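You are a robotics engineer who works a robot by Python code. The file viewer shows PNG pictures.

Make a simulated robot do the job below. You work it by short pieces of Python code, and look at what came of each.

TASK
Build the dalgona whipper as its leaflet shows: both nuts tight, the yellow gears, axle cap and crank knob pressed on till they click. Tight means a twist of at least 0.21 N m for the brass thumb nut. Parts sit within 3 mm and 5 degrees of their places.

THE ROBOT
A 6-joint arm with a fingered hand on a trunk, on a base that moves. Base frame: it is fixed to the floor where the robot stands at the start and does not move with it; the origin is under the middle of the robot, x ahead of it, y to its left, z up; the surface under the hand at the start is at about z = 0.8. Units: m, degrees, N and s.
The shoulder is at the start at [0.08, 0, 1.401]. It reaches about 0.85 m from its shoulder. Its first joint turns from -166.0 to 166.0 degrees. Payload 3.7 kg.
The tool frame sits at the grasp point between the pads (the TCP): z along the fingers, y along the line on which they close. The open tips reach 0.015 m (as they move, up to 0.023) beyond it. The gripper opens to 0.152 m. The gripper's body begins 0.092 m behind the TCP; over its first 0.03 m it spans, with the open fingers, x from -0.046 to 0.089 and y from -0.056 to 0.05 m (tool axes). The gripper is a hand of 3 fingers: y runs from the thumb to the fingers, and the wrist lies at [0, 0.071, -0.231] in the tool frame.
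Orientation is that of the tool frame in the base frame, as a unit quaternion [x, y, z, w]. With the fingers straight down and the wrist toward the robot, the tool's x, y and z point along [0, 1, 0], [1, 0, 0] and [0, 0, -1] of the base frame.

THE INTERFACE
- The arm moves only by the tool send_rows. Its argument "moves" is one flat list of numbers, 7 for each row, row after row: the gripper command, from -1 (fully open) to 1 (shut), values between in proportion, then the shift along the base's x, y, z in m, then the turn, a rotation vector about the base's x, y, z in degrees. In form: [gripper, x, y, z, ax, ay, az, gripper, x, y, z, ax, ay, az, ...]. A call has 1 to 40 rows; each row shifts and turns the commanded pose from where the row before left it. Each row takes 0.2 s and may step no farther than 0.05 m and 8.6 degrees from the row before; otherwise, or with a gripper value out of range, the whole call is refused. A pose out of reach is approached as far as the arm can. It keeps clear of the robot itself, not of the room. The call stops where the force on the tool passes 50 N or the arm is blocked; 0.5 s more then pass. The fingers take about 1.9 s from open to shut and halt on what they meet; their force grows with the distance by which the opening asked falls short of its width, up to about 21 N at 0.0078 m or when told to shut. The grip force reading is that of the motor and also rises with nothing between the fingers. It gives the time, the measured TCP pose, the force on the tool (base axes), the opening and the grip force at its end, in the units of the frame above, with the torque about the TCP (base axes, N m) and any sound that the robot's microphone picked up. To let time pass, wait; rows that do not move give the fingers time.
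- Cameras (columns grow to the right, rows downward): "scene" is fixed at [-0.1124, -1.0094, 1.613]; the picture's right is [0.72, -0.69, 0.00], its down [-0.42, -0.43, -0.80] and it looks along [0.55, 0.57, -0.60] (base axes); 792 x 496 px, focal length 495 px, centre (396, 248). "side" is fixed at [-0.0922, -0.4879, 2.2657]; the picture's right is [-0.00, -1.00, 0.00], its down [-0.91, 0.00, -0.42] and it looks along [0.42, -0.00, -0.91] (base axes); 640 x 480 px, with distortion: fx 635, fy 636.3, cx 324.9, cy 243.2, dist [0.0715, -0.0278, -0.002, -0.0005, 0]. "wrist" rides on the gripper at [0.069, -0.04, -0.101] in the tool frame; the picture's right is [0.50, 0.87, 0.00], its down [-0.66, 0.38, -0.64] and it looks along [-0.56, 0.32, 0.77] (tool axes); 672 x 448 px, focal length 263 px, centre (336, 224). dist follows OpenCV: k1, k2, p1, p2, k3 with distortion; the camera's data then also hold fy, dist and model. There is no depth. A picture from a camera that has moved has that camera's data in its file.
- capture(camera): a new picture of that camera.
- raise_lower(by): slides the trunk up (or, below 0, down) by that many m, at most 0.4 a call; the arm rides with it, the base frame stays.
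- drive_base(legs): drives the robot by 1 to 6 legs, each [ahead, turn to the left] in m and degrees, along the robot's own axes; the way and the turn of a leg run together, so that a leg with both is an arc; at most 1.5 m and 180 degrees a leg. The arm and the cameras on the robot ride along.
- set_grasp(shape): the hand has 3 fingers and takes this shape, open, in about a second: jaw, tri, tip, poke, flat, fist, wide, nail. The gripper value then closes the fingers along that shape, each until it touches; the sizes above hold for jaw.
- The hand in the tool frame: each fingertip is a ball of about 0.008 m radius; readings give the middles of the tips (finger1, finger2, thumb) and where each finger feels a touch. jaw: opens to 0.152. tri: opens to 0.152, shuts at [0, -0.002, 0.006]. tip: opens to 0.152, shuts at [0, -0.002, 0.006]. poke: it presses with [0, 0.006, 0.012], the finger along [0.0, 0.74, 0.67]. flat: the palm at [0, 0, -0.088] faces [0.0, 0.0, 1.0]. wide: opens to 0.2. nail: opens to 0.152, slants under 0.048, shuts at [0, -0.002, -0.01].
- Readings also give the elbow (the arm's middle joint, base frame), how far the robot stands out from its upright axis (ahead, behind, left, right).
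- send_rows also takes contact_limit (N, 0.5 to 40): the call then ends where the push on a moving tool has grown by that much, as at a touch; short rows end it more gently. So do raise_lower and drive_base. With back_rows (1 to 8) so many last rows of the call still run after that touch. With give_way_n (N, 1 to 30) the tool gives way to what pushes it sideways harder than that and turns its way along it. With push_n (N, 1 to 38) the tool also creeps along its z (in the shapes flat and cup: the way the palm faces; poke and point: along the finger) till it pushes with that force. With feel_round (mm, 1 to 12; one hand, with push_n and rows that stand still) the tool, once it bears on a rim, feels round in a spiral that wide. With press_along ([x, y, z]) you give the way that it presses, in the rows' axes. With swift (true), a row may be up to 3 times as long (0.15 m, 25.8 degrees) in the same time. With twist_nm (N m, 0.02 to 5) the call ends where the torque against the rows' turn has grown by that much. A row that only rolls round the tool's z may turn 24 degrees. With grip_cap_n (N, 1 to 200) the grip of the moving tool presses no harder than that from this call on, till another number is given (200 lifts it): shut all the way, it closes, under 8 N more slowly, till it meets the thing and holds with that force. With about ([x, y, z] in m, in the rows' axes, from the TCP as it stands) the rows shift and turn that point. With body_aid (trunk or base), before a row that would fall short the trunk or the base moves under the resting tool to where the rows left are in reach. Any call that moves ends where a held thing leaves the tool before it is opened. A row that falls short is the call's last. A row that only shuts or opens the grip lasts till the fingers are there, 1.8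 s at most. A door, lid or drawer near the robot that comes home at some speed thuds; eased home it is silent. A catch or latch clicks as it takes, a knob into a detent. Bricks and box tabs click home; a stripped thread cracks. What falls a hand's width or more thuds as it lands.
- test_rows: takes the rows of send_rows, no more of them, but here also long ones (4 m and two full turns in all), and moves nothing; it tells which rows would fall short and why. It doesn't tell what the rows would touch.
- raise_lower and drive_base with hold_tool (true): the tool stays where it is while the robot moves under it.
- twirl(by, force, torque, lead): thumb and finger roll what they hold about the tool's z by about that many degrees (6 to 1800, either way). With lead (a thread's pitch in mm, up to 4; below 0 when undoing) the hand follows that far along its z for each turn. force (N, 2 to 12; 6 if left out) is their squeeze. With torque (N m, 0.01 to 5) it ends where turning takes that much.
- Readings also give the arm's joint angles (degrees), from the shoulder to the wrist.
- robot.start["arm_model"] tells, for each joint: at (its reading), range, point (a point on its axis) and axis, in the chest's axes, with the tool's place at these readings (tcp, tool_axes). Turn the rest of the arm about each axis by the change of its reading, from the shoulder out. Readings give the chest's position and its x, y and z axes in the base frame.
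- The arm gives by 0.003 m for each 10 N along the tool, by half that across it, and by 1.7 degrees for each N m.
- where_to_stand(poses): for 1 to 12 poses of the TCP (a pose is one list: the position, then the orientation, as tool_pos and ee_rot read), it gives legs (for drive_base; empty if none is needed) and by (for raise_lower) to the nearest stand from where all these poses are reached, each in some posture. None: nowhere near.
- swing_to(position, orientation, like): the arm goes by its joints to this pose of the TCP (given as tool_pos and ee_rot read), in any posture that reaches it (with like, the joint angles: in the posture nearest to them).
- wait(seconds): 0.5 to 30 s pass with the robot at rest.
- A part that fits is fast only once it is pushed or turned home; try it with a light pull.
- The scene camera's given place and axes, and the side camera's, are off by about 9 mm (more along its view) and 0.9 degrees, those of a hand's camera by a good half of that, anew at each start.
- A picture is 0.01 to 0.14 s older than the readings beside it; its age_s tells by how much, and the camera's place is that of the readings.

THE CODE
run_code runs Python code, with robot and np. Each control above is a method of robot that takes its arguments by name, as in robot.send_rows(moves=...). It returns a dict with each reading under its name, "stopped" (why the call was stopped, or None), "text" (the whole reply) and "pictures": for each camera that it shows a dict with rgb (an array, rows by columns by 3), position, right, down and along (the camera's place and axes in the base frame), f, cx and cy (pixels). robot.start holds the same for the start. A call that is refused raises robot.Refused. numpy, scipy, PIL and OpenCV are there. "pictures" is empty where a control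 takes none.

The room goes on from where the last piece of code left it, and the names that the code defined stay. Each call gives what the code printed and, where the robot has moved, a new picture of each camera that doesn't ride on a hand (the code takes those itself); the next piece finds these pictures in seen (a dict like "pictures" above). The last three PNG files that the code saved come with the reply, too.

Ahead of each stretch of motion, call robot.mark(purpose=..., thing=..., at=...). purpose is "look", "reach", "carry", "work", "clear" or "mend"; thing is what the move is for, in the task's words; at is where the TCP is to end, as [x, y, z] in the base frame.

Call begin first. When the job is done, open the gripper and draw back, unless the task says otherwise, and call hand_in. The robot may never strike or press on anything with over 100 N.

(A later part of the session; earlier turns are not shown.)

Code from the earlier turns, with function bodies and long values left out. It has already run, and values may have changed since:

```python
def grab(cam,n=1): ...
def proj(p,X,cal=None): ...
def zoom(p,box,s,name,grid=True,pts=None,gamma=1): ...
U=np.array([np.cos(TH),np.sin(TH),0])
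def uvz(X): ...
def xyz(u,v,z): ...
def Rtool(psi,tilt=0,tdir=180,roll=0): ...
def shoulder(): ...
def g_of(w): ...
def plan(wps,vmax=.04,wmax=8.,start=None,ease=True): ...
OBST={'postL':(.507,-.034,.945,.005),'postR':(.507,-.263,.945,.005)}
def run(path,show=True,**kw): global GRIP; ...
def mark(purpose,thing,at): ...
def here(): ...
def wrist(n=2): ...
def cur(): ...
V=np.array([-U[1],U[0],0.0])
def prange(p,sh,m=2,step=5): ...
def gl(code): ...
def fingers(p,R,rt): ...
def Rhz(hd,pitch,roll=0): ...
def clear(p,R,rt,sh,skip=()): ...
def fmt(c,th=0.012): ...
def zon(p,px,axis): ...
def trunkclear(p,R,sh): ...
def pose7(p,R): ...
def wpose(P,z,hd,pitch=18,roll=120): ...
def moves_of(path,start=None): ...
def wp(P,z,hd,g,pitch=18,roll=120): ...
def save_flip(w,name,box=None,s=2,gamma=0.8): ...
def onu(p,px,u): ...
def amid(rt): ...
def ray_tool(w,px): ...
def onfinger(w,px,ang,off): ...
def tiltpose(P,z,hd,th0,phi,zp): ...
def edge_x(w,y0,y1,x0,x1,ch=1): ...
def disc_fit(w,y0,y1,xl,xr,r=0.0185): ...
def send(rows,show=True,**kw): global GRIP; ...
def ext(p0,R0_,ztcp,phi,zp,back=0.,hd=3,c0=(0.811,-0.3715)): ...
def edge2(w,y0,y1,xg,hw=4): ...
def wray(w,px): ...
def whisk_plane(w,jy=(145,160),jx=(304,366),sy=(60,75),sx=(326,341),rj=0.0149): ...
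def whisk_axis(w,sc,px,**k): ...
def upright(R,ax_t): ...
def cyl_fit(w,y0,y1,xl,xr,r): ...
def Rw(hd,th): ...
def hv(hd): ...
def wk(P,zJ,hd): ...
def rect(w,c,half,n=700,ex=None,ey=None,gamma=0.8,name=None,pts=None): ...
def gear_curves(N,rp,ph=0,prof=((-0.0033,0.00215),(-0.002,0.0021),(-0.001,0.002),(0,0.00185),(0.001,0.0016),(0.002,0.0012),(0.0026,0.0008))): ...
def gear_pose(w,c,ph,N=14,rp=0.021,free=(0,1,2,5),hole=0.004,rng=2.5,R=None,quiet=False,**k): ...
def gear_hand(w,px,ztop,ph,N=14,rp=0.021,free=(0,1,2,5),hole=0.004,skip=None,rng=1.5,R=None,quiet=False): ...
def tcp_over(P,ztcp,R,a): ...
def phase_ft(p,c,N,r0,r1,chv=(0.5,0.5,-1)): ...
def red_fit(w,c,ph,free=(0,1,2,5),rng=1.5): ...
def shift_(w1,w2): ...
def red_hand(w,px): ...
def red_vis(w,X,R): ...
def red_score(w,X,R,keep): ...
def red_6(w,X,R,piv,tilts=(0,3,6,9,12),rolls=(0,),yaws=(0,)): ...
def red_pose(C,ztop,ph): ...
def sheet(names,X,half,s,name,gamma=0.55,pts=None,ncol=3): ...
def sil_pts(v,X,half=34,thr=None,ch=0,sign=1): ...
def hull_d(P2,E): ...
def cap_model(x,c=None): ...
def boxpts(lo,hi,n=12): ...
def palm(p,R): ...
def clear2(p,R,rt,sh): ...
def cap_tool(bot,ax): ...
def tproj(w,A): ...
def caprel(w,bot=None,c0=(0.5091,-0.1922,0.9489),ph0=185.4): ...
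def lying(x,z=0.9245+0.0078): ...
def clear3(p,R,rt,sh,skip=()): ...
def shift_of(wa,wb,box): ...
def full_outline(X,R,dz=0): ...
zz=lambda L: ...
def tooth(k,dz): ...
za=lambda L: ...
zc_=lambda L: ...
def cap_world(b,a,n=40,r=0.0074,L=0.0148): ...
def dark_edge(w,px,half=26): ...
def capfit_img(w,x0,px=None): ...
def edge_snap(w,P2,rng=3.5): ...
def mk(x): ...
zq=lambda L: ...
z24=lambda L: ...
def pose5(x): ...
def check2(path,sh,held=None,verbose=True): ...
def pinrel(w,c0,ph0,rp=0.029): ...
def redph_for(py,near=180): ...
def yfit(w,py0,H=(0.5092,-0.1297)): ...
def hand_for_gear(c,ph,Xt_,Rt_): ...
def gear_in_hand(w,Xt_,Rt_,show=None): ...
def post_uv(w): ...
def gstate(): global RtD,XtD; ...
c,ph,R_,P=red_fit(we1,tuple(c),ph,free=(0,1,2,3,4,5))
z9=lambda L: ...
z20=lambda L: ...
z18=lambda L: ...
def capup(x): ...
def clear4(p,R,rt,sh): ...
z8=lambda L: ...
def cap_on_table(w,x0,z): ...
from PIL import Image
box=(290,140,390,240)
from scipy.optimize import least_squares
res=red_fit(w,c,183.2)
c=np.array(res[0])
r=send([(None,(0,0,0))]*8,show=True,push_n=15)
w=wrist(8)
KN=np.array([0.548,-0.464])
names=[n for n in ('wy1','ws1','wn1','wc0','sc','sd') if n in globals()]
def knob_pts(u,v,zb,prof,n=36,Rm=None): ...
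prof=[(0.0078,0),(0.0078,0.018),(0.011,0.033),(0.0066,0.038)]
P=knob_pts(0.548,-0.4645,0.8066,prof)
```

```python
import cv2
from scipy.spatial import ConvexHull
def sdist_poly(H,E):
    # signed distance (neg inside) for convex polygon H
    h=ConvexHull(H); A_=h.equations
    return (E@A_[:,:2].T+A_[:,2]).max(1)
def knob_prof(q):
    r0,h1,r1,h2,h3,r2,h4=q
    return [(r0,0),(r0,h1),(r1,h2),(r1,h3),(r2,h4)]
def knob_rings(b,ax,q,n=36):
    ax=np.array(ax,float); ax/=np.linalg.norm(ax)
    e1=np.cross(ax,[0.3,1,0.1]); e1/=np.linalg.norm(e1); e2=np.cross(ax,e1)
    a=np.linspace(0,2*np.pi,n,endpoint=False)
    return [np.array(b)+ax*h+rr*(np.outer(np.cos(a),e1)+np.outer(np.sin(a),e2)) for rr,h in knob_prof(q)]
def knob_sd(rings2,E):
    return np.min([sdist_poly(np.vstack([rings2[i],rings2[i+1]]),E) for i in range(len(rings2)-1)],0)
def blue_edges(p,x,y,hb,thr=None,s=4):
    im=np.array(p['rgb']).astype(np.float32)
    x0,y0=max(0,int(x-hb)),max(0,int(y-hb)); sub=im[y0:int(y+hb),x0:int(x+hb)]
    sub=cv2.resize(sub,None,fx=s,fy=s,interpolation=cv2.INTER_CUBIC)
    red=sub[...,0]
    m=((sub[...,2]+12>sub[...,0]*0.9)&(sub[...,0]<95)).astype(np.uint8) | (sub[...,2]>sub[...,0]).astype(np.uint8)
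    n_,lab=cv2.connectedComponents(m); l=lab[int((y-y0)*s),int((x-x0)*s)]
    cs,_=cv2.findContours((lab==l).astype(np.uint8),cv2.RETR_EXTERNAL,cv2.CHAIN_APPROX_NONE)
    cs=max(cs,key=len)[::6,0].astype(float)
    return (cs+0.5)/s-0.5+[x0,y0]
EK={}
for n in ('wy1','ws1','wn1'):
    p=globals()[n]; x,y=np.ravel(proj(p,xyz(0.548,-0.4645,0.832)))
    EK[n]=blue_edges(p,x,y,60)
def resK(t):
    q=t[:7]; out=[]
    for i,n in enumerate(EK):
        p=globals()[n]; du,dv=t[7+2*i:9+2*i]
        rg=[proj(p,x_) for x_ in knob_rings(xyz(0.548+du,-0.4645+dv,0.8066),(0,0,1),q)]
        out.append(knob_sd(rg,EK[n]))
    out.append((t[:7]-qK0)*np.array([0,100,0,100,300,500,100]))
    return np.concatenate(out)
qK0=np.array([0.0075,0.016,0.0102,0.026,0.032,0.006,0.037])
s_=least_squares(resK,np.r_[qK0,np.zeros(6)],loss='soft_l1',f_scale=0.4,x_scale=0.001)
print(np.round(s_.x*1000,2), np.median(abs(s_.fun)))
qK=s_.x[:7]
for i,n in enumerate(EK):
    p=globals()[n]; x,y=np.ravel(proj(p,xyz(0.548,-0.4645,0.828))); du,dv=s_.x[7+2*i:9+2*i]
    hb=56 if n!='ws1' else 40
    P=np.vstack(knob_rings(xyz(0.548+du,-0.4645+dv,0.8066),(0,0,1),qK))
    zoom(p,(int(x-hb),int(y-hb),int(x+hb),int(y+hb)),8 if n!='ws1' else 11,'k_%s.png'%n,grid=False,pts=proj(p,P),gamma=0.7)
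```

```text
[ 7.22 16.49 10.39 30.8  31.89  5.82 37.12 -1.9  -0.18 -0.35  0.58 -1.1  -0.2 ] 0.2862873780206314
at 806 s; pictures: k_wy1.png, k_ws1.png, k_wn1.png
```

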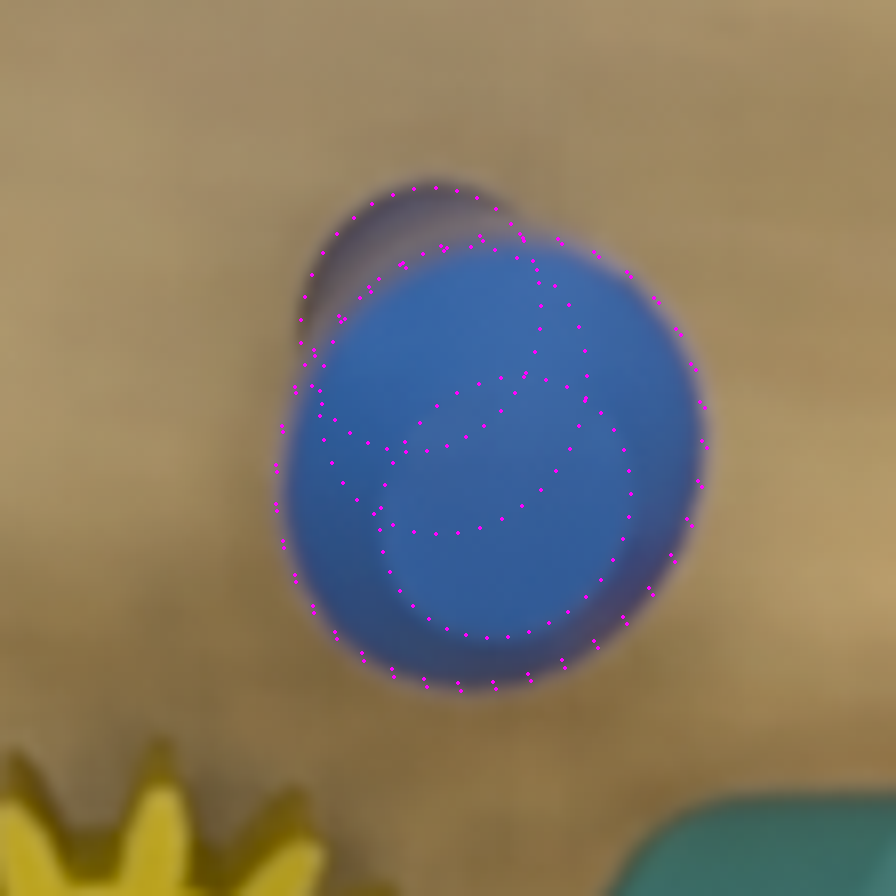

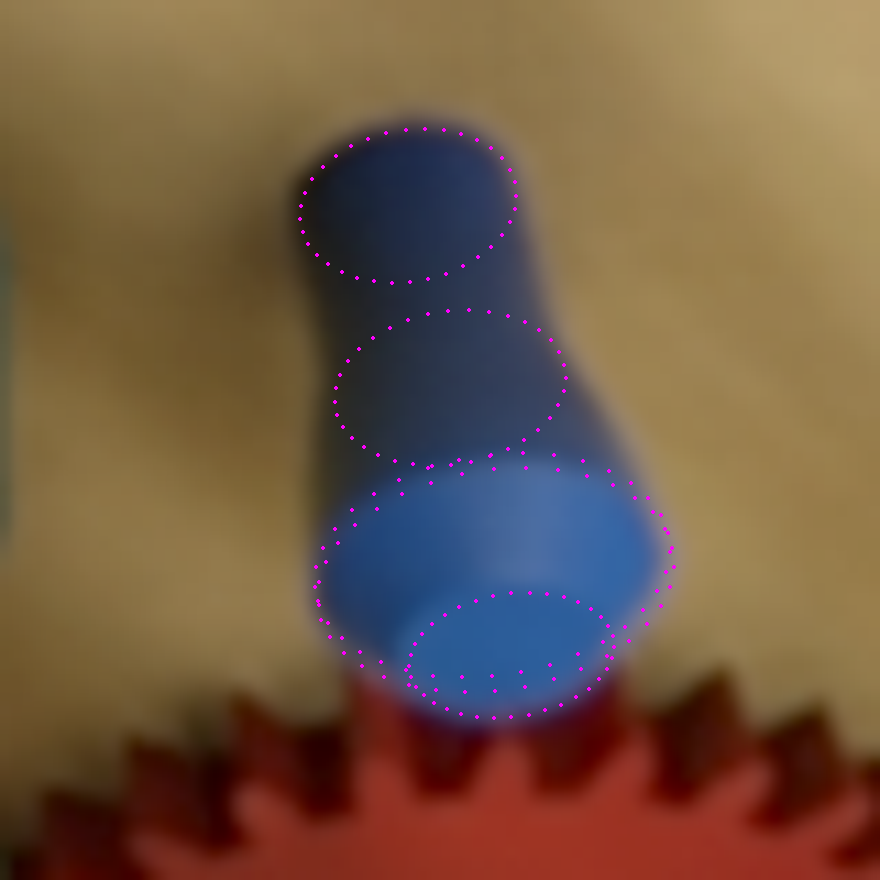

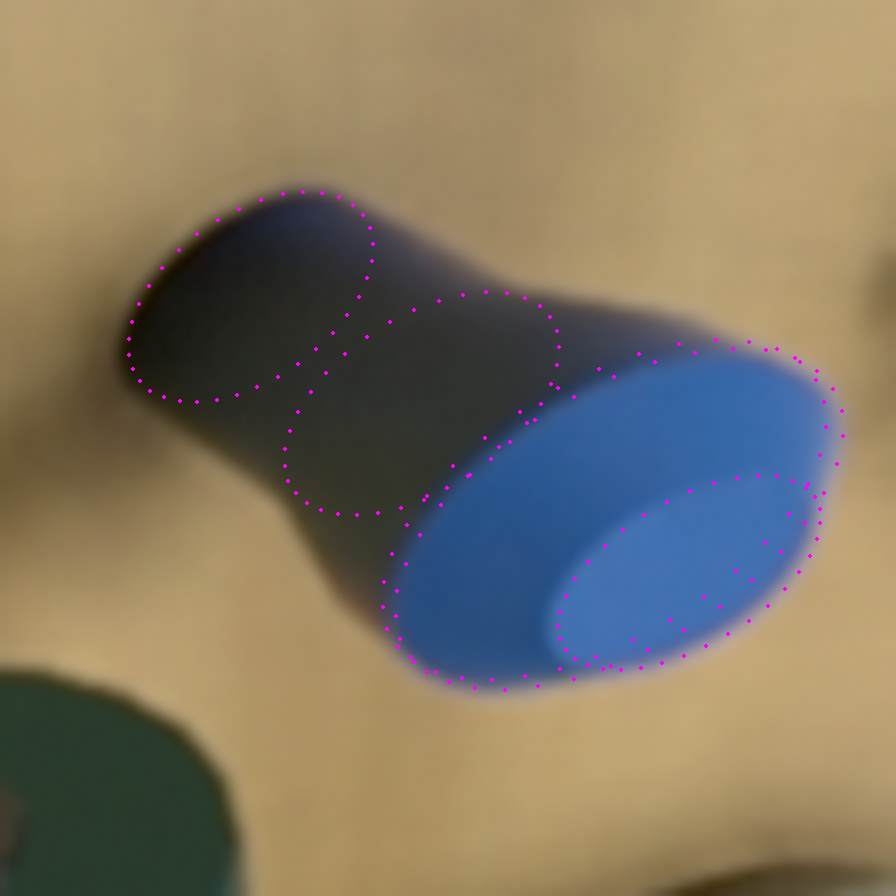

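```python
qK=np.array([0.0075,0.017,0.0103,0.026,0.032,0.006,0.037])
KN=np.array([0.5470,-0.4644])
sh=shoulder()
print(sh, prange([KN[0],KN[1],0.8376],sh), prange([KN[0],KN[1],0.87],sh))
for z in (0.985,1.0,1.01): print(z, prange([0.480,-0.1935,z],sh))
mark('clear','axle cap',[0.510,-0.195,0.992])
gK=g_of(0.034)
r=send([(None,(0,0,0.006)),(g_of(0.015),(0,-0.0005,0.005)),(gK,(0.0005,-0.002,0.004))],show=True)
w=wrist(8)
res=red_fit(w,c,183.2); c=np.array(res[0]); ph=float(res[1]); print(c,ph, here())
zoom(w,(290,125,390,225),8,'z.png',grid=False,pts=proj(w,capup([c[0],c[1],c[2]+0.0005])),gamma=0.6)
Image.fromarray(w['rgb']).resize((1344,896),Image.LANCZOS).save('w_full.png')
```

```text
Traceback (most recent call last):
  File "code401", line 4, in <module>
    print(sh, prange([KN[0],KN[1],0.8376],sh), prange([KN[0],KN[1],0.87],sh))
              ~~~~~~^^^^^^^^^^^^^^^^^^^^^^^^^
  File "code125", line 3, in prange
    l=[ps for ps in range(0,360,step) if okpose(xyz(*p),Rtool(ps),sh,-70.5,m) is not None]
                                         ~~~~~~^^^^^^^^^^^^^^^^^^^^^^^^^^^^^^
  File "code10", line 3, in okpose
    r=ik(p,R,sh,head)
  File "code9", line 3, in ik
    w=p+R@W_T; Rh=rx(np.radians(head),[0,0,1]); d=Rh.T@(w-sh); r=np.hypot(d[0],d[1]); D=np.linalg.norm(d)
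                                                        ~^~~
ValueError: setting an array element with a sequence. The requested array has an inhomogeneous shape after 1 dimensions. The detected shape was (2,) + inhomogeneous part.
at 806 s; pictures: none, as the robot has not moved
```

```python
print(sh)
sh=np.array(shoulder()[0])
print(prange([KN[0],KN[1],0.8376],sh), prange([KN[0],KN[1],0.87],sh))
for z in (0.985,1.0,1.01): print(z, prange([0.480,-0.1935,z],sh))
mark('clear','axle cap',[0.510,-0.195,0.992])
gK=g_of(0.034)
r=send([(None,(0,0,0.006)),(g_of(0.015),(0,-0.0005,0.005)),(gK,(0.0005,-0.002,0.004))],show=True)
w=wrist(8)
res=red_fit(w,c,183.2); c=np.array(res[0]); ph=float(res[1]); print(c,ph, here())
zoom(w,(290,125,390,225),8,'z.png',grid=False,pts=proj(w,capup([c[0],c[1],c[2]+0.0005])),gamma=0.6)
Image.fromarray(w['rgb']).resize((1344,896),Image.LANCZOS).save('w_full.png')
```

```text
(array([ 0.1133, -0.3263,  1.4741]), np.float64(-70.47606054184435))
[(0, 140), (155, 300)] [(0, 140), (160, 295)]
0.985 [(120, 185), (205, 275)]
1.0 [(120, 185), (205, 270)]
1.01 [(125, 185), (205, 265)]
t 807.2 stop None | uvz [ 0.51   -0.1959  0.991 ] psi 159.4 zaxis [ 0.001 -0.001 -1.   ] F [0.1 0.8 0.2] T [-0.009 -0.004 -0.01 ] w 0.0319 gf 0.1 q [-73.5, -7.3, 0.0, 124.8, -26.6, -86.7, -141.9] ch 1.474
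    fingertips: [[0.0198, 0.0118, 0.0055], [-0.02, 0.0121, 0.0062], [0.0004, -0.0238, 0.0064]]
    joints allow a turn about the tool's z of: [50.0, -20.0]
track n [344] / 384 med 0.30 d [-0.  -0.2  0.3  0.   0.  -0.3]
[ 0.5097 -0.1927  0.9497] 183.18258307992917 [ 0.5106 -0.1958  0.99  ]
at 807 s; pictures: scene, side, z.png, w_full.png
```

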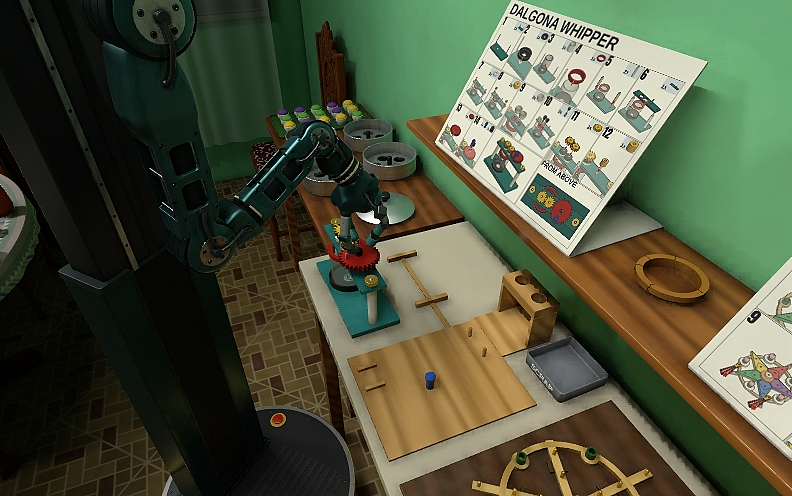

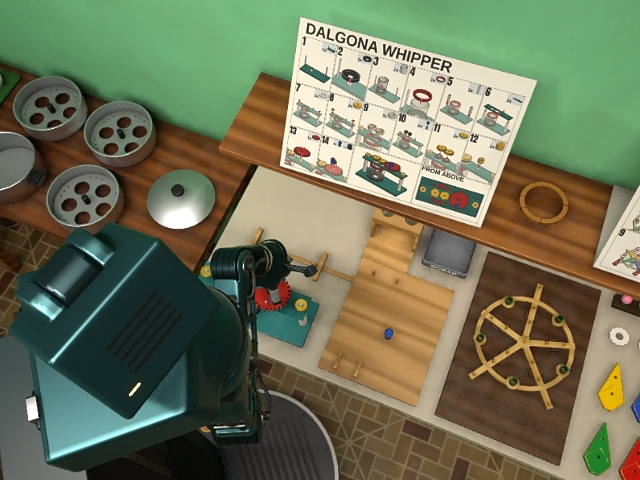

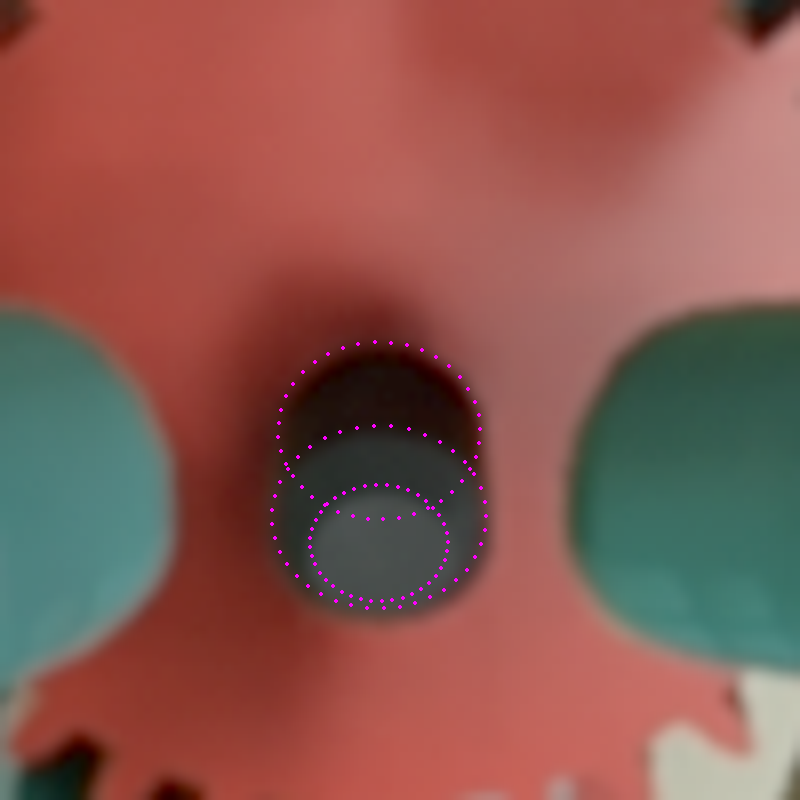

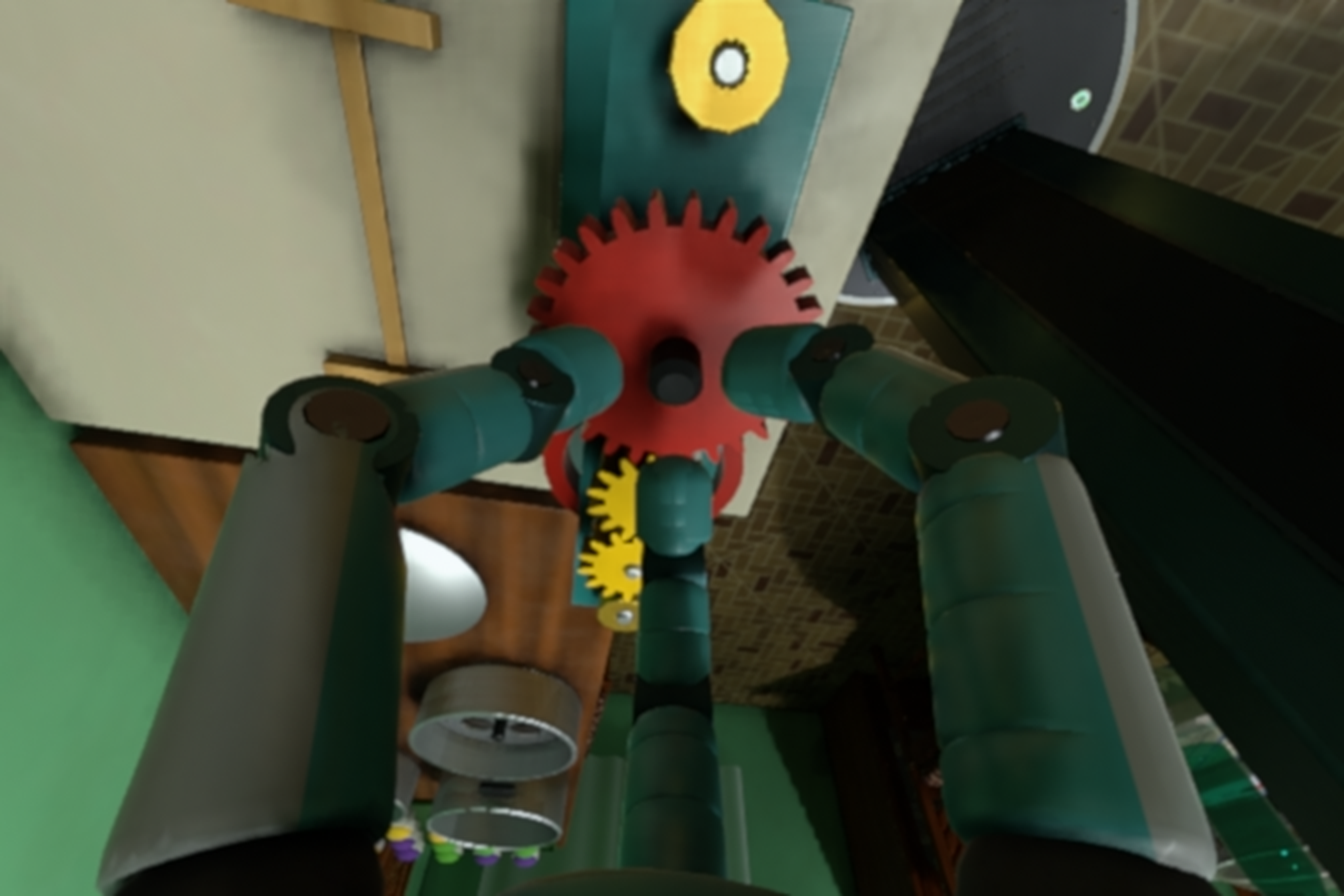

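```python
w=wrist(8); wcap=w
res=red_fit(w,c,183.2); c=np.array(res[0]); ph=float(res[1]); print(c,ph, here())
zoom(w,(310,160,366,216),14,'z.png',grid=False,pts=proj(w,capup([c[0],c[1],c[2]+0.001])),gamma=0.55)
OBST['axle']=(0.5095,-0.1925,0.966,0.0078)
PSI=132
wps=[([0.515,-0.25,0.992],Rtool(152),gK),([0.530,-0.34,0.975],Rtool(138),gK),([0.545,-0.44,0.905],Rtool(PSI),gK),([KN[0],KN[1],0.870],Rtool(PSI),gK)]
path=plan(wps)
print(len(path))
print(check2(path,sh,verbose=False))
print(robot.test_rows(moves=moves_of(path))['text'][:600])
```

```text
track n [344] / 384 med 0.29 d [ 0.   0.  -0.   0.   0.  -0.5]
[ 0.5097 -0.1927  0.9496] 183.1738725058892 [ 0.5106 -0.1958  0.99  ]
9
max dq [8. 2. 0. 9. 2. 7. 2.]
None
every row is in reach
fingertips at the last pose, as now bent (base frame): [[0.326, -0.621, 0.865], [0.363, -0.607, 0.865], [0.358, -0.648, 0.865]]
at 807 s; pictures: scene, side, z.png
```

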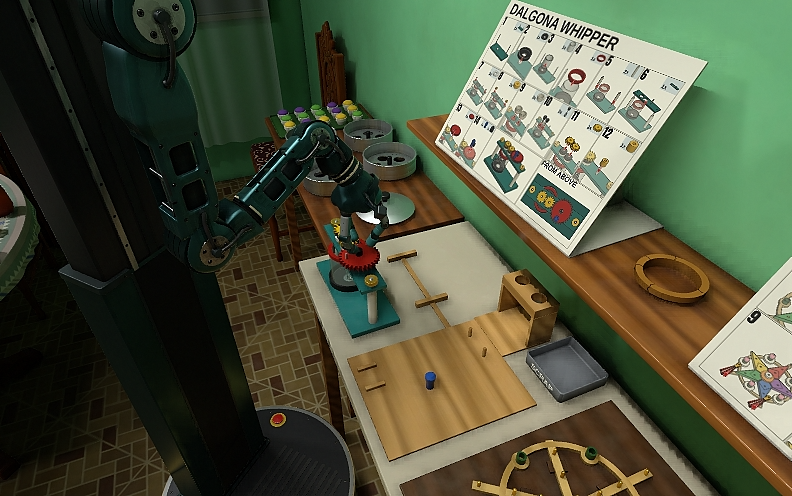

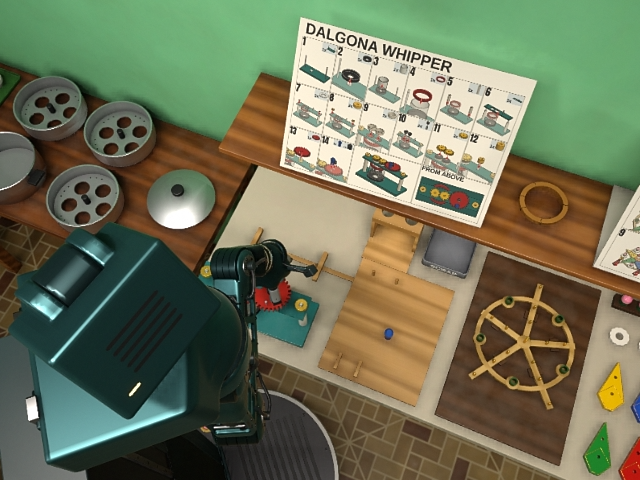

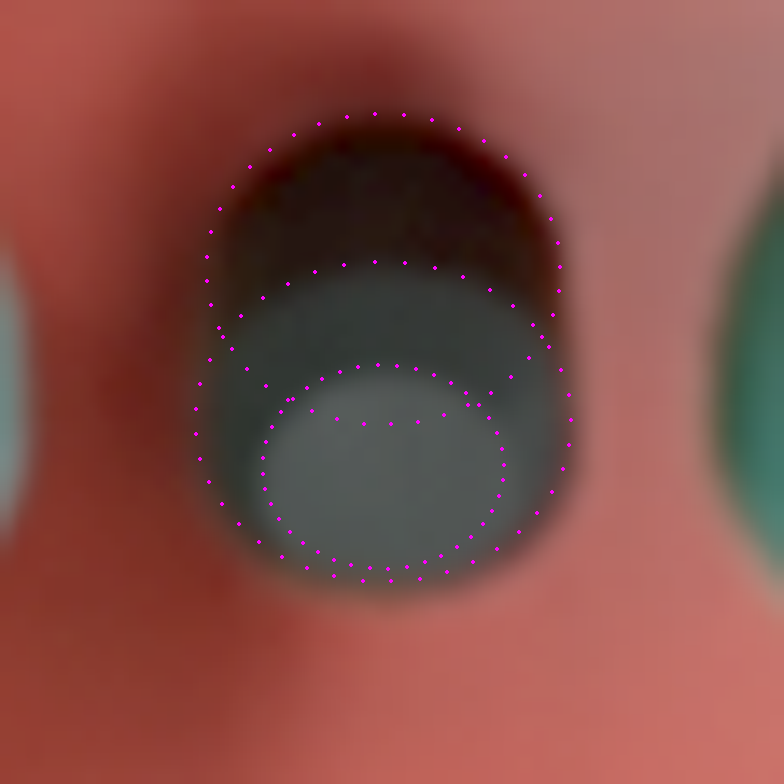

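```python
path=plan(wps,vmax=0.032)
print(len(path)); check2(path,sh,verbose=True)
mark('reach','crank knob',[KN[0],KN[1],0.870])
r=run(path,show=True)
w=wrist(8); wk0=w
x,y=np.ravel(proj(w,xyz(KN[0],KN[1],0.832)))
E=blue_edges(w,x,y,45)
def knob_fit(w,E,uv,zb=0.8066,q=None):
    q=qK if q is None else q
    f=lambda t: knob_sd([proj(w,x_) for x_ in knob_rings(xyz(t[0],t[1],zb),(0,0,1),q)],E)
    s=least_squares(f,uv,loss='soft_l1',f_scale=0.4,x_scale=0.001)
    return s.x,np.median(abs(s.fun))
kk,e_=knob_fit(w,E,KN); print(kk,e_,here())
P=np.vstack(knob_rings(xyz(kk[0],kk[1],0.8066),(0,0,1),qK))
zoom(w,(int(x-50),int(y-50),int(x+50),int(y+50)),9,'z.png',grid=False,pts=proj(w,P),gamma=0.7)
```

```text
11
[ 0.511 -0.211  0.991] [ -70.   -7.    0.  125.  -26.  -86. -143.] table 0.169 trunk 0.083 obst 0.010 shelf 0.127 margin 22
[ 0.514 -0.243  0.992] [ -63.   -8.    0.  126.  -25.  -86. -145.] table 0.170 trunk 0.081 obst 0.025 shelf 0.124 margin 21
[ 0.519 -0.274  0.99 ] [ -57.   -7.    0.  125.  -24.  -85. -146.] table 0.168 trunk 0.081 obst 0.032 shelf 0.120 margin 22
[ 0.524 -0.304  0.985] [ -51.   -7.    0.  123.  -23.  -83. -147.] table 0.163 trunk 0.083 obst 0.035 shelf 0.116 margin 24
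[ 0.529 -0.334  0.977] [ -45.   -5.    0.  120.  -23.  -81. -147.] table 0.155 trunk 0.087 obst 0.048 shelf 0.113 margin 25
[ 0.534 -0.363  0.965] [ -39.   -4.    0.  116.  -21.  -77. -149.] table 0.143 trunk 0.089 obst 0.064 shelf 0.111 margin 23
[ 0.538 -0.39   0.949] [ -35.   -3.    0.  111.  -19.  -73. -151.] table 0.127 trunk 0.093 obst 0.077 shelf 0.114 margin 21
[ 0.542 -0.414  0.93 ] [ -30.   -1.    0.  105.  -18.  -68. -152.] table 0.108 trunk 0.097 obst 0.074 shelf 0.120 margin 20
[ 0.545 -0.437  0.908] [ -27.    0.    0.   99.  -18.  -63. -152.] table 0.086 trunk 0.102 obst 0.048 shelf 0.130 margin 20
[ 0.546 -0.456  0.883] [ -24.    2.    0.   91.  -17.  -56. -154.] table 0.061 trunk 0.107 obst 0.022 shelf 0.140 margin 18
[ 0.547 -0.464  0.87 ] [ -22.    3.    0.   87.  -16.  -53. -154.] table 0.048 trunk 0.110 obst 0.009 shelf 0.146 margin 18
max dq [6. 2. 0. 7. 2. 6. 2.]
t 809.9 stop None | uvz [ 0.5474 -0.4643  0.8715] psi 132.5 zaxis [ 0.002  0.004 -1.   ] F [ 0.1 -0.1 -0.1] T [ 0.002 -0.063  0.03 ] w 0.035 gf 0.1 q [-21.8, 2.6, 0.0, 87.8, -15.2, -53.0, -155.5] ch 1.474
    fingertips: [[0.0216, 0.013, 0.0059], [-0.0212, 0.0133, 0.0064], [-0.0003, -0.0259, 0.0051]]
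    joints allow a turn about the tool's z of: [150.0, -10.0]
[ 0.5471 -0.4646] 0.3837592137148249 [ 0.5473 -0.4649  0.8704]
at 810 s; pictures: scene, side, z.png
```

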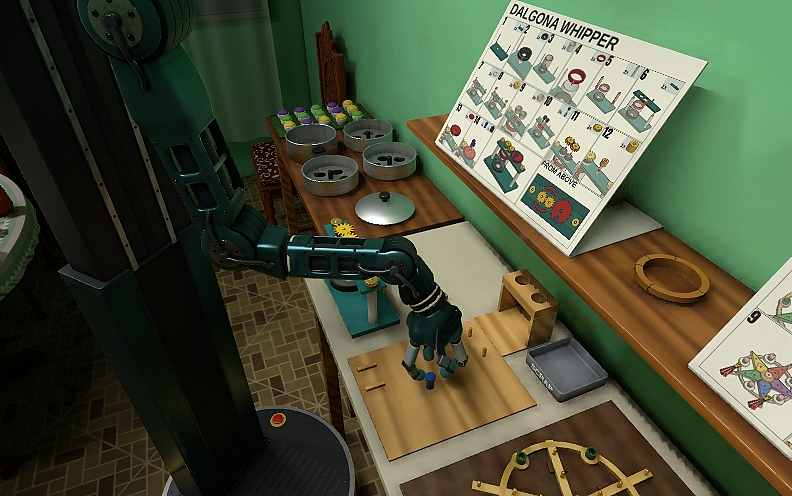

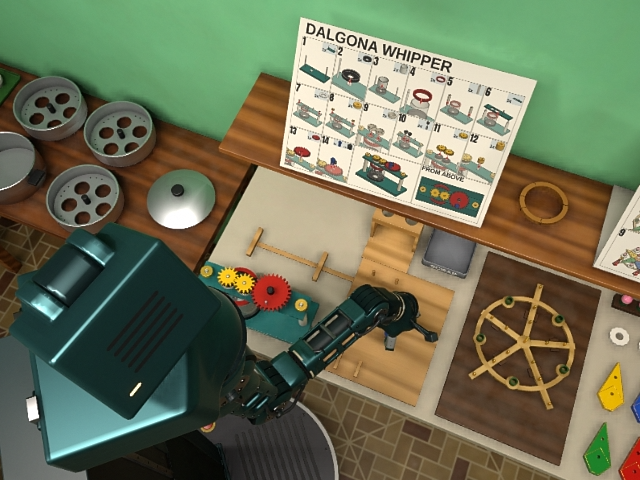

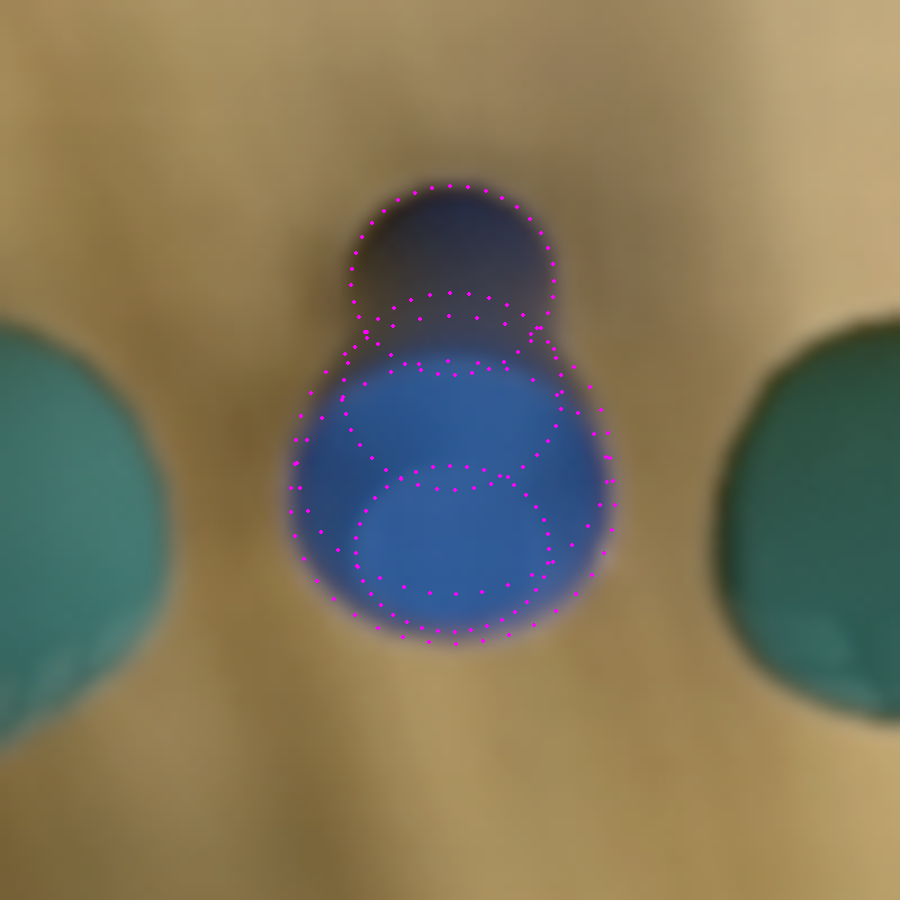

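```python
mark('reach','crank knob',[kk[0],kk[1],0.8376])
path=plan([([kk[0],kk[1],0.8376],Rtool(PSI),g_of(0.029))],vmax=0.012)
r=run(path,show=True,contact_limit=4)
w=wrist(8); wk1=w
x,y=np.ravel(proj(w,xyz(KN[0],KN[1],0.832)))
E=blue_edges(w,x,y,55)
kk1,e_=knob_fit(w,E,kk); print(kk1,e_,here())
P=np.vstack(knob_rings(xyz(kk1[0],kk1[1],0.8066),(0,0,1),qK))
zoom(w,(int(x-50),int(y-50),int(x+50),int(y+50)),9,'z.png',grid=False,pts=np.vstack([proj(w,P)]),gamma=0.7)
```

```text
t 811.6 stop None | uvz [ 0.546  -0.4628  0.8374] psi 131.9 zaxis [-0.001 -0.003 -1.   ] F [ 0.1 -0.9  0.7] T [0.006 0.013 0.07 ] w 0.0294 gf 0.1 q [-22.5, 3.5, 0.0, 79.3, -18.5, -46.2, -151.1] ch 1.474
    fingertips: [[0.0198, 0.0113, 0.0057], [-0.0199, 0.0114, 0.0054], [0.0006, -0.0233, 0.0064]]
    joints allow a turn about the tool's z of: [330.0, -10.0]
[ 0.5492 -0.4567] 6.71175429412861 [ 0.5465 -0.4635  0.8371]
at 812 s; pictures: scene, side, z.png
```

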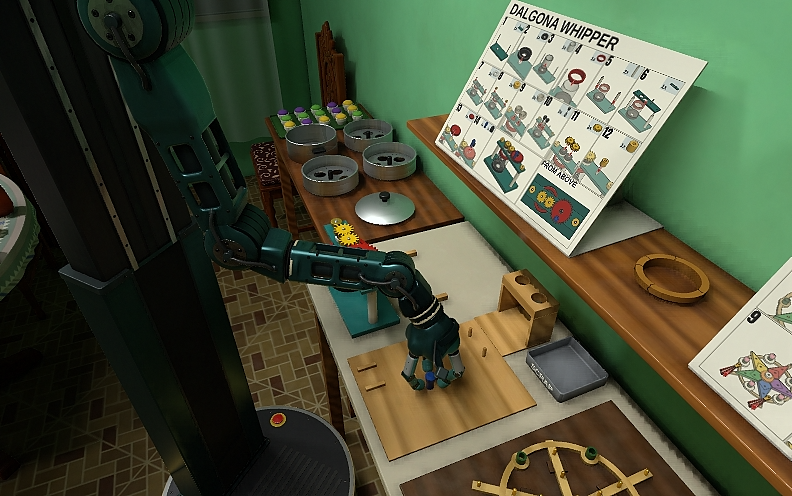

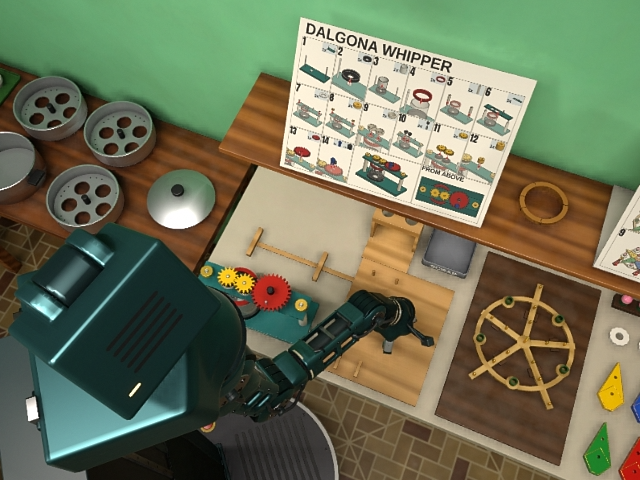

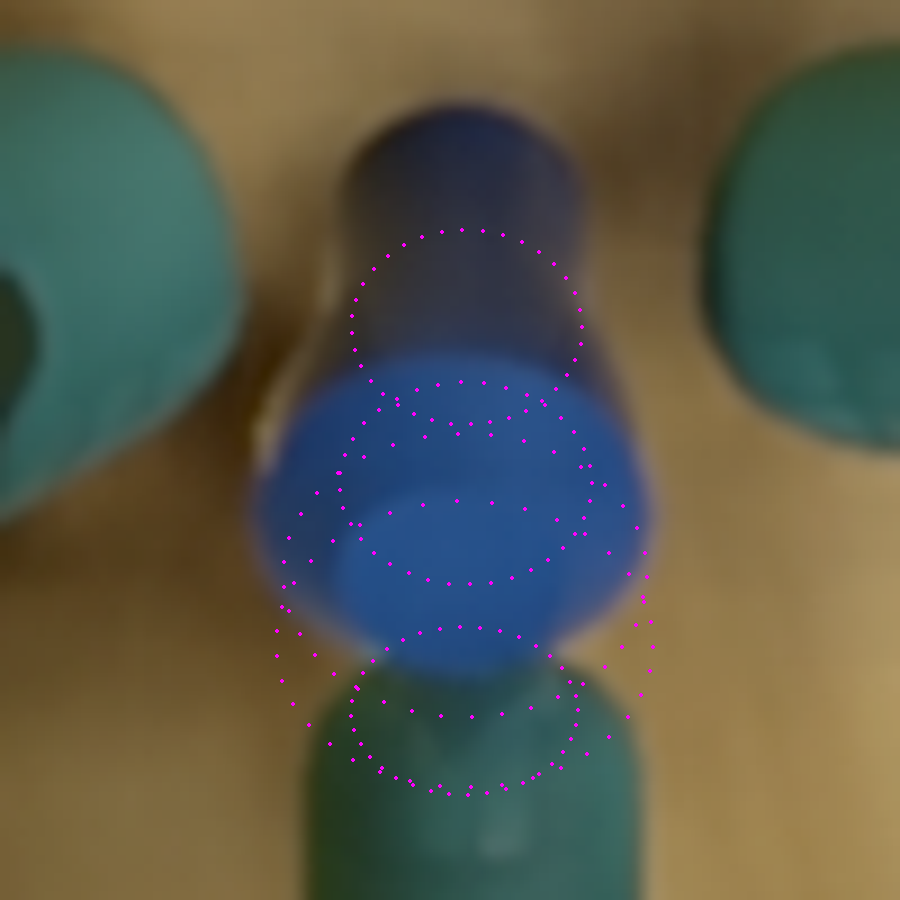

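```python
def knob_edges(w,rings2,rng=3.0):
    # sample silhouette of the model, snap each sample along its normal to strongest colour edge
    im=cv2.GaussianBlur(np.array(w['rgb']).astype(np.float32),(0,0),0.6)
    mask=np.zeros((448*4,672*4),np.uint8)
    for i in range(len(rings2)-1):
        H=np.vstack([rings2[i],rings2[i+1]]); hh=H[ConvexHull(H).vertices]
        cv2.fillConvexPoly(mask,np.round((hh+0.5)*4-0.5).astype(np.int32),1)
    cs,_=cv2.findContours(mask,cv2.RETR_EXTERNAL,cv2.CHAIN_APPROX_NONE); cs=(max(cs,key=len)[:,0].astype(float)+0.5)/4-0.5
    T=np.roll(cs,-6,0)-np.roll(cs,6,0); T/=np.linalg.norm(T,axis=1)[:,None]; N=np.c_[-T[:,1],T[:,0]]
    if ((cs-cs.mean(0))*N).sum()<0: N=-N
    cs=cs[::6]; N=N[::6]; ts=np.arange(-rng,rng+0.01,0.25); out=[]
    from scipy.ndimage import map_coordinates
    for p_,n_ in zip(cs,N):
        Q=p_+ts[:,None]*n_
        col=np.stack([map_coordinates(im[...,k],[Q[:,1],Q[:,0]],order=1) for k in range(3)],1)
        f=col[:,0]+col[:,1]*0.7-col[:,2]*0.7   # grows outward (wood, red, teal)
        g=np.gradient(f); k=np.argmax(g)
        if 0<k<len(ts)-1 and g[k]>2.5: out.append(Q[k])
    return np.array(out)
def knob_fit2(w,uv,zb=0.8066,its=3):
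    t=np.array(uv,float)
    for it in range(its):
        E=knob_edges(w,[proj(w,x_) for x_ in knob_rings(xyz(t[0],t[1],zb),(0,0,1),qK)],rng=3.5 if it==0 else 2.5)
        t,e=knob_fit(w,E,t,zb)
    return t,e,E
k0,e0,_=knob_fit2(wk0,kk); print(k0,e0)
kk1,e_,E=knob_fit2(w,kk); print(kk1,e_,len(E),here())
P=np.vstack(knob_rings(xyz(kk1[0],kk1[1],0.8066),(0,0,1),qK))
zoom(w,(int(x-50),int(y-50),int(x+50),int(y+50)),9,'z.png',grid=False,pts=np.vstack([proj(w,P)]),gamma=0.7)
p_,R_=cur()[:2]
print('knob axis at grip height in tool frame mm', np.round(1000*(R_.T@(xyz(kk1[0],kk1[1],0.8066+0.0265)-p_)),2))
```

```text
[ 0.5471 -0.4647] 0.25523972539149664
[ 0.5469 -0.4652] 0.4193458722047012 97 [ 0.5465 -0.4635  0.8371]
knob axis at grip height in tool frame mm [ 0.84 -1.52  3.97]
at 812 s; pictures: z.png
```

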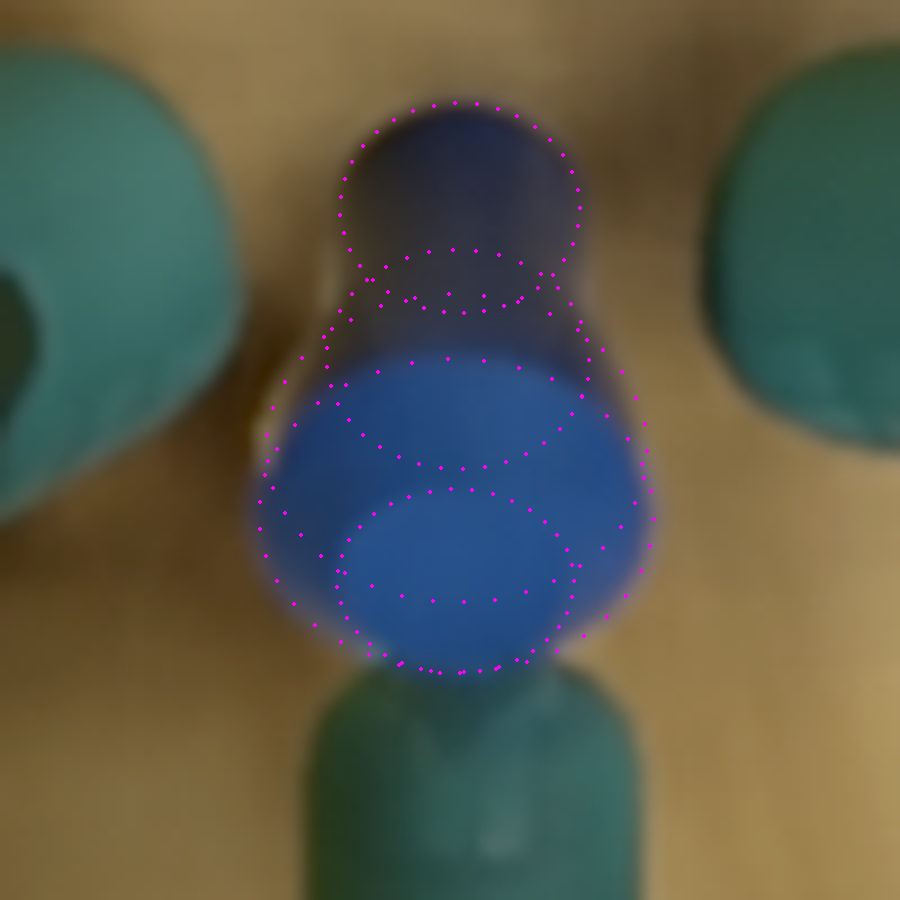

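```python
r=send([(None,(0.0003,-0.0010,0.0003))],show=False)
w=wrist(8)
kk1,e_,E=knob_fit2(w,kk1); p_,R_=cur()[:2]
off=R_.T@(xyz(kk1[0],kk1[1],0.8066+0.0265)-p_); print(kk1,e_,here(),np.round(off*1000,2))
if np.hypot(off[0],off[1])<0.0009:
    r=send([(1,(0,0,0))],show=True,grip_cap_n=6)
    w=wrist(8)
zoom(w,(int(x-50),int(y-50),int(x+50),int(y+50)),9,'z.png',grid=False,pts=proj(w,np.vstack(knob_rings(xyz(kk1[0],kk1[1],0.8066),(0,0,1),qK))),gamma=0.7)
```

```text
[ 0.5472 -0.4647] 0.4994711600027699 [ 0.5464 -0.4637  0.8371] [ 0.06 -1.25  4.05]
at 812 s; pictures: scene, side, z.png
```

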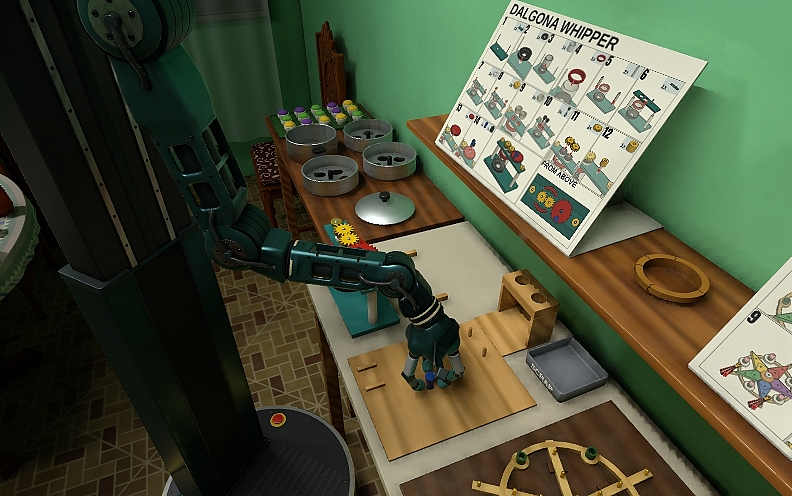

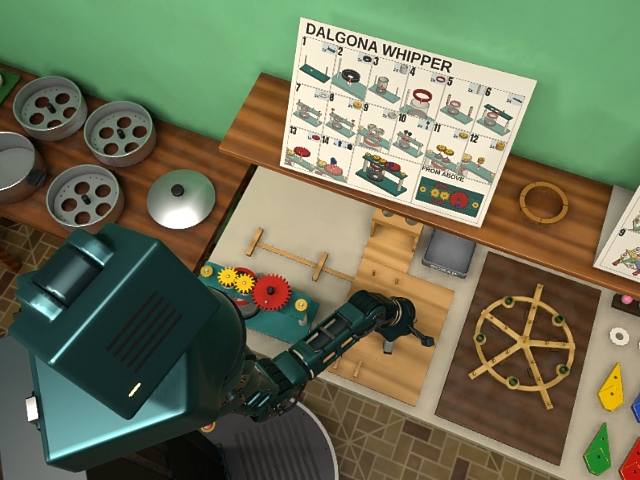

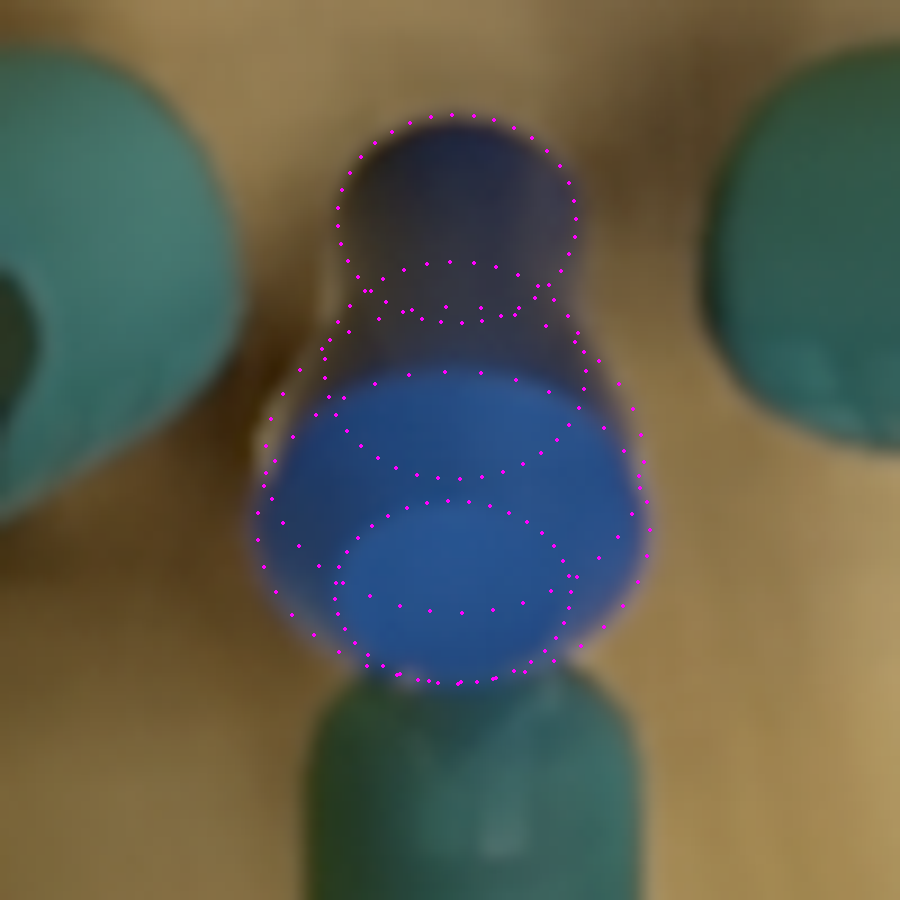

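```python
r=send([(None,(0.0005,-0.0005,0)),(1,(0,0,0))],show=True,grip_cap_n=6)
w=wrist(8); wk2=w
def knob_pose(w,b0,ax0=(0,0,1),its=3,zprior=None):
    # bottom centre (base frame) + tilt
    t=np.r_[b0,0,0]; ax0=np.array(ax0,float)
    axf=lambda t:(ax0+t[3]*U+t[4]*V)/np.linalg.norm(ax0+t[3]*U+t[4]*V)
    rg=lambda t:[proj(w,x_) for x_ in knob_rings(t[:3],axf(t),qK)]
    for it in range(its):
        E=knob_edges(w,rg(t),rng=3.5 if it==0 else 2.5)
        s=least_squares(lambda t:np.r_[knob_sd(rg(t),E),(t[2]-b0[2])*3000,t[3:]*10],t,loss='soft_l1',f_scale=0.4,x_scale=[1e-3]*3+[0.03]*2); t=s.x
    return t[:3],axf(t),np.median(abs(s.fun)),E
b_,a_,e_,E=knob_pose(w,xyz(kk1[0],kk1[1],0.8066))
p_,R_=cur()[:2]
print(uvz(b_),np.degrees([a_@U,a_@V]),e_,'tool',np.round(1000*R_.T@(b_-p_),2),np.round(1000*R_.T@(b_+0.0265*a_-p_),2))
zoom(w,(int(x-50),int(y-50),int(x+50),int(y+50)),9,'z.png',grid=False,pts=proj(w,np.vstack(knob_rings(b_,a_,qK))),gamma=0.7)
```

```text
t 813.3 stop None | uvz [ 0.5467 -0.4641  0.8392] psi 131.9 zaxis [-0.002 -0.004 -1.   ] F [-0.3 -0.   0. ] T [0.006 0.013 0.01 ] w 0.0173 gf 5.9 q [-22.4, 3.7, 0.0, 79.4, -18.3, -46.3, -151.4] ch 1.474
    fingertips: [[0.0138, 0.0077, 0.0054], [-0.0149, 0.0075, 0.0058], [-0.0007, -0.0156, 0.0062]]
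    touch: [[0.0087, 0.0044, 0.0061], [-0.0089, 0.0048, 0.006], [0.0, -0.0093, 0.0059]]
    joints allow a turn about the tool's z of: [330.0, -10.0]
[ 0.5476 -0.4633  0.8066] [-0.1895  0.7821] 0.3089937579996729 tool [-1.09  0.65 32.91] [-1.16  0.93  6.41]
at 813 s; pictures: scene, side, z.png
```

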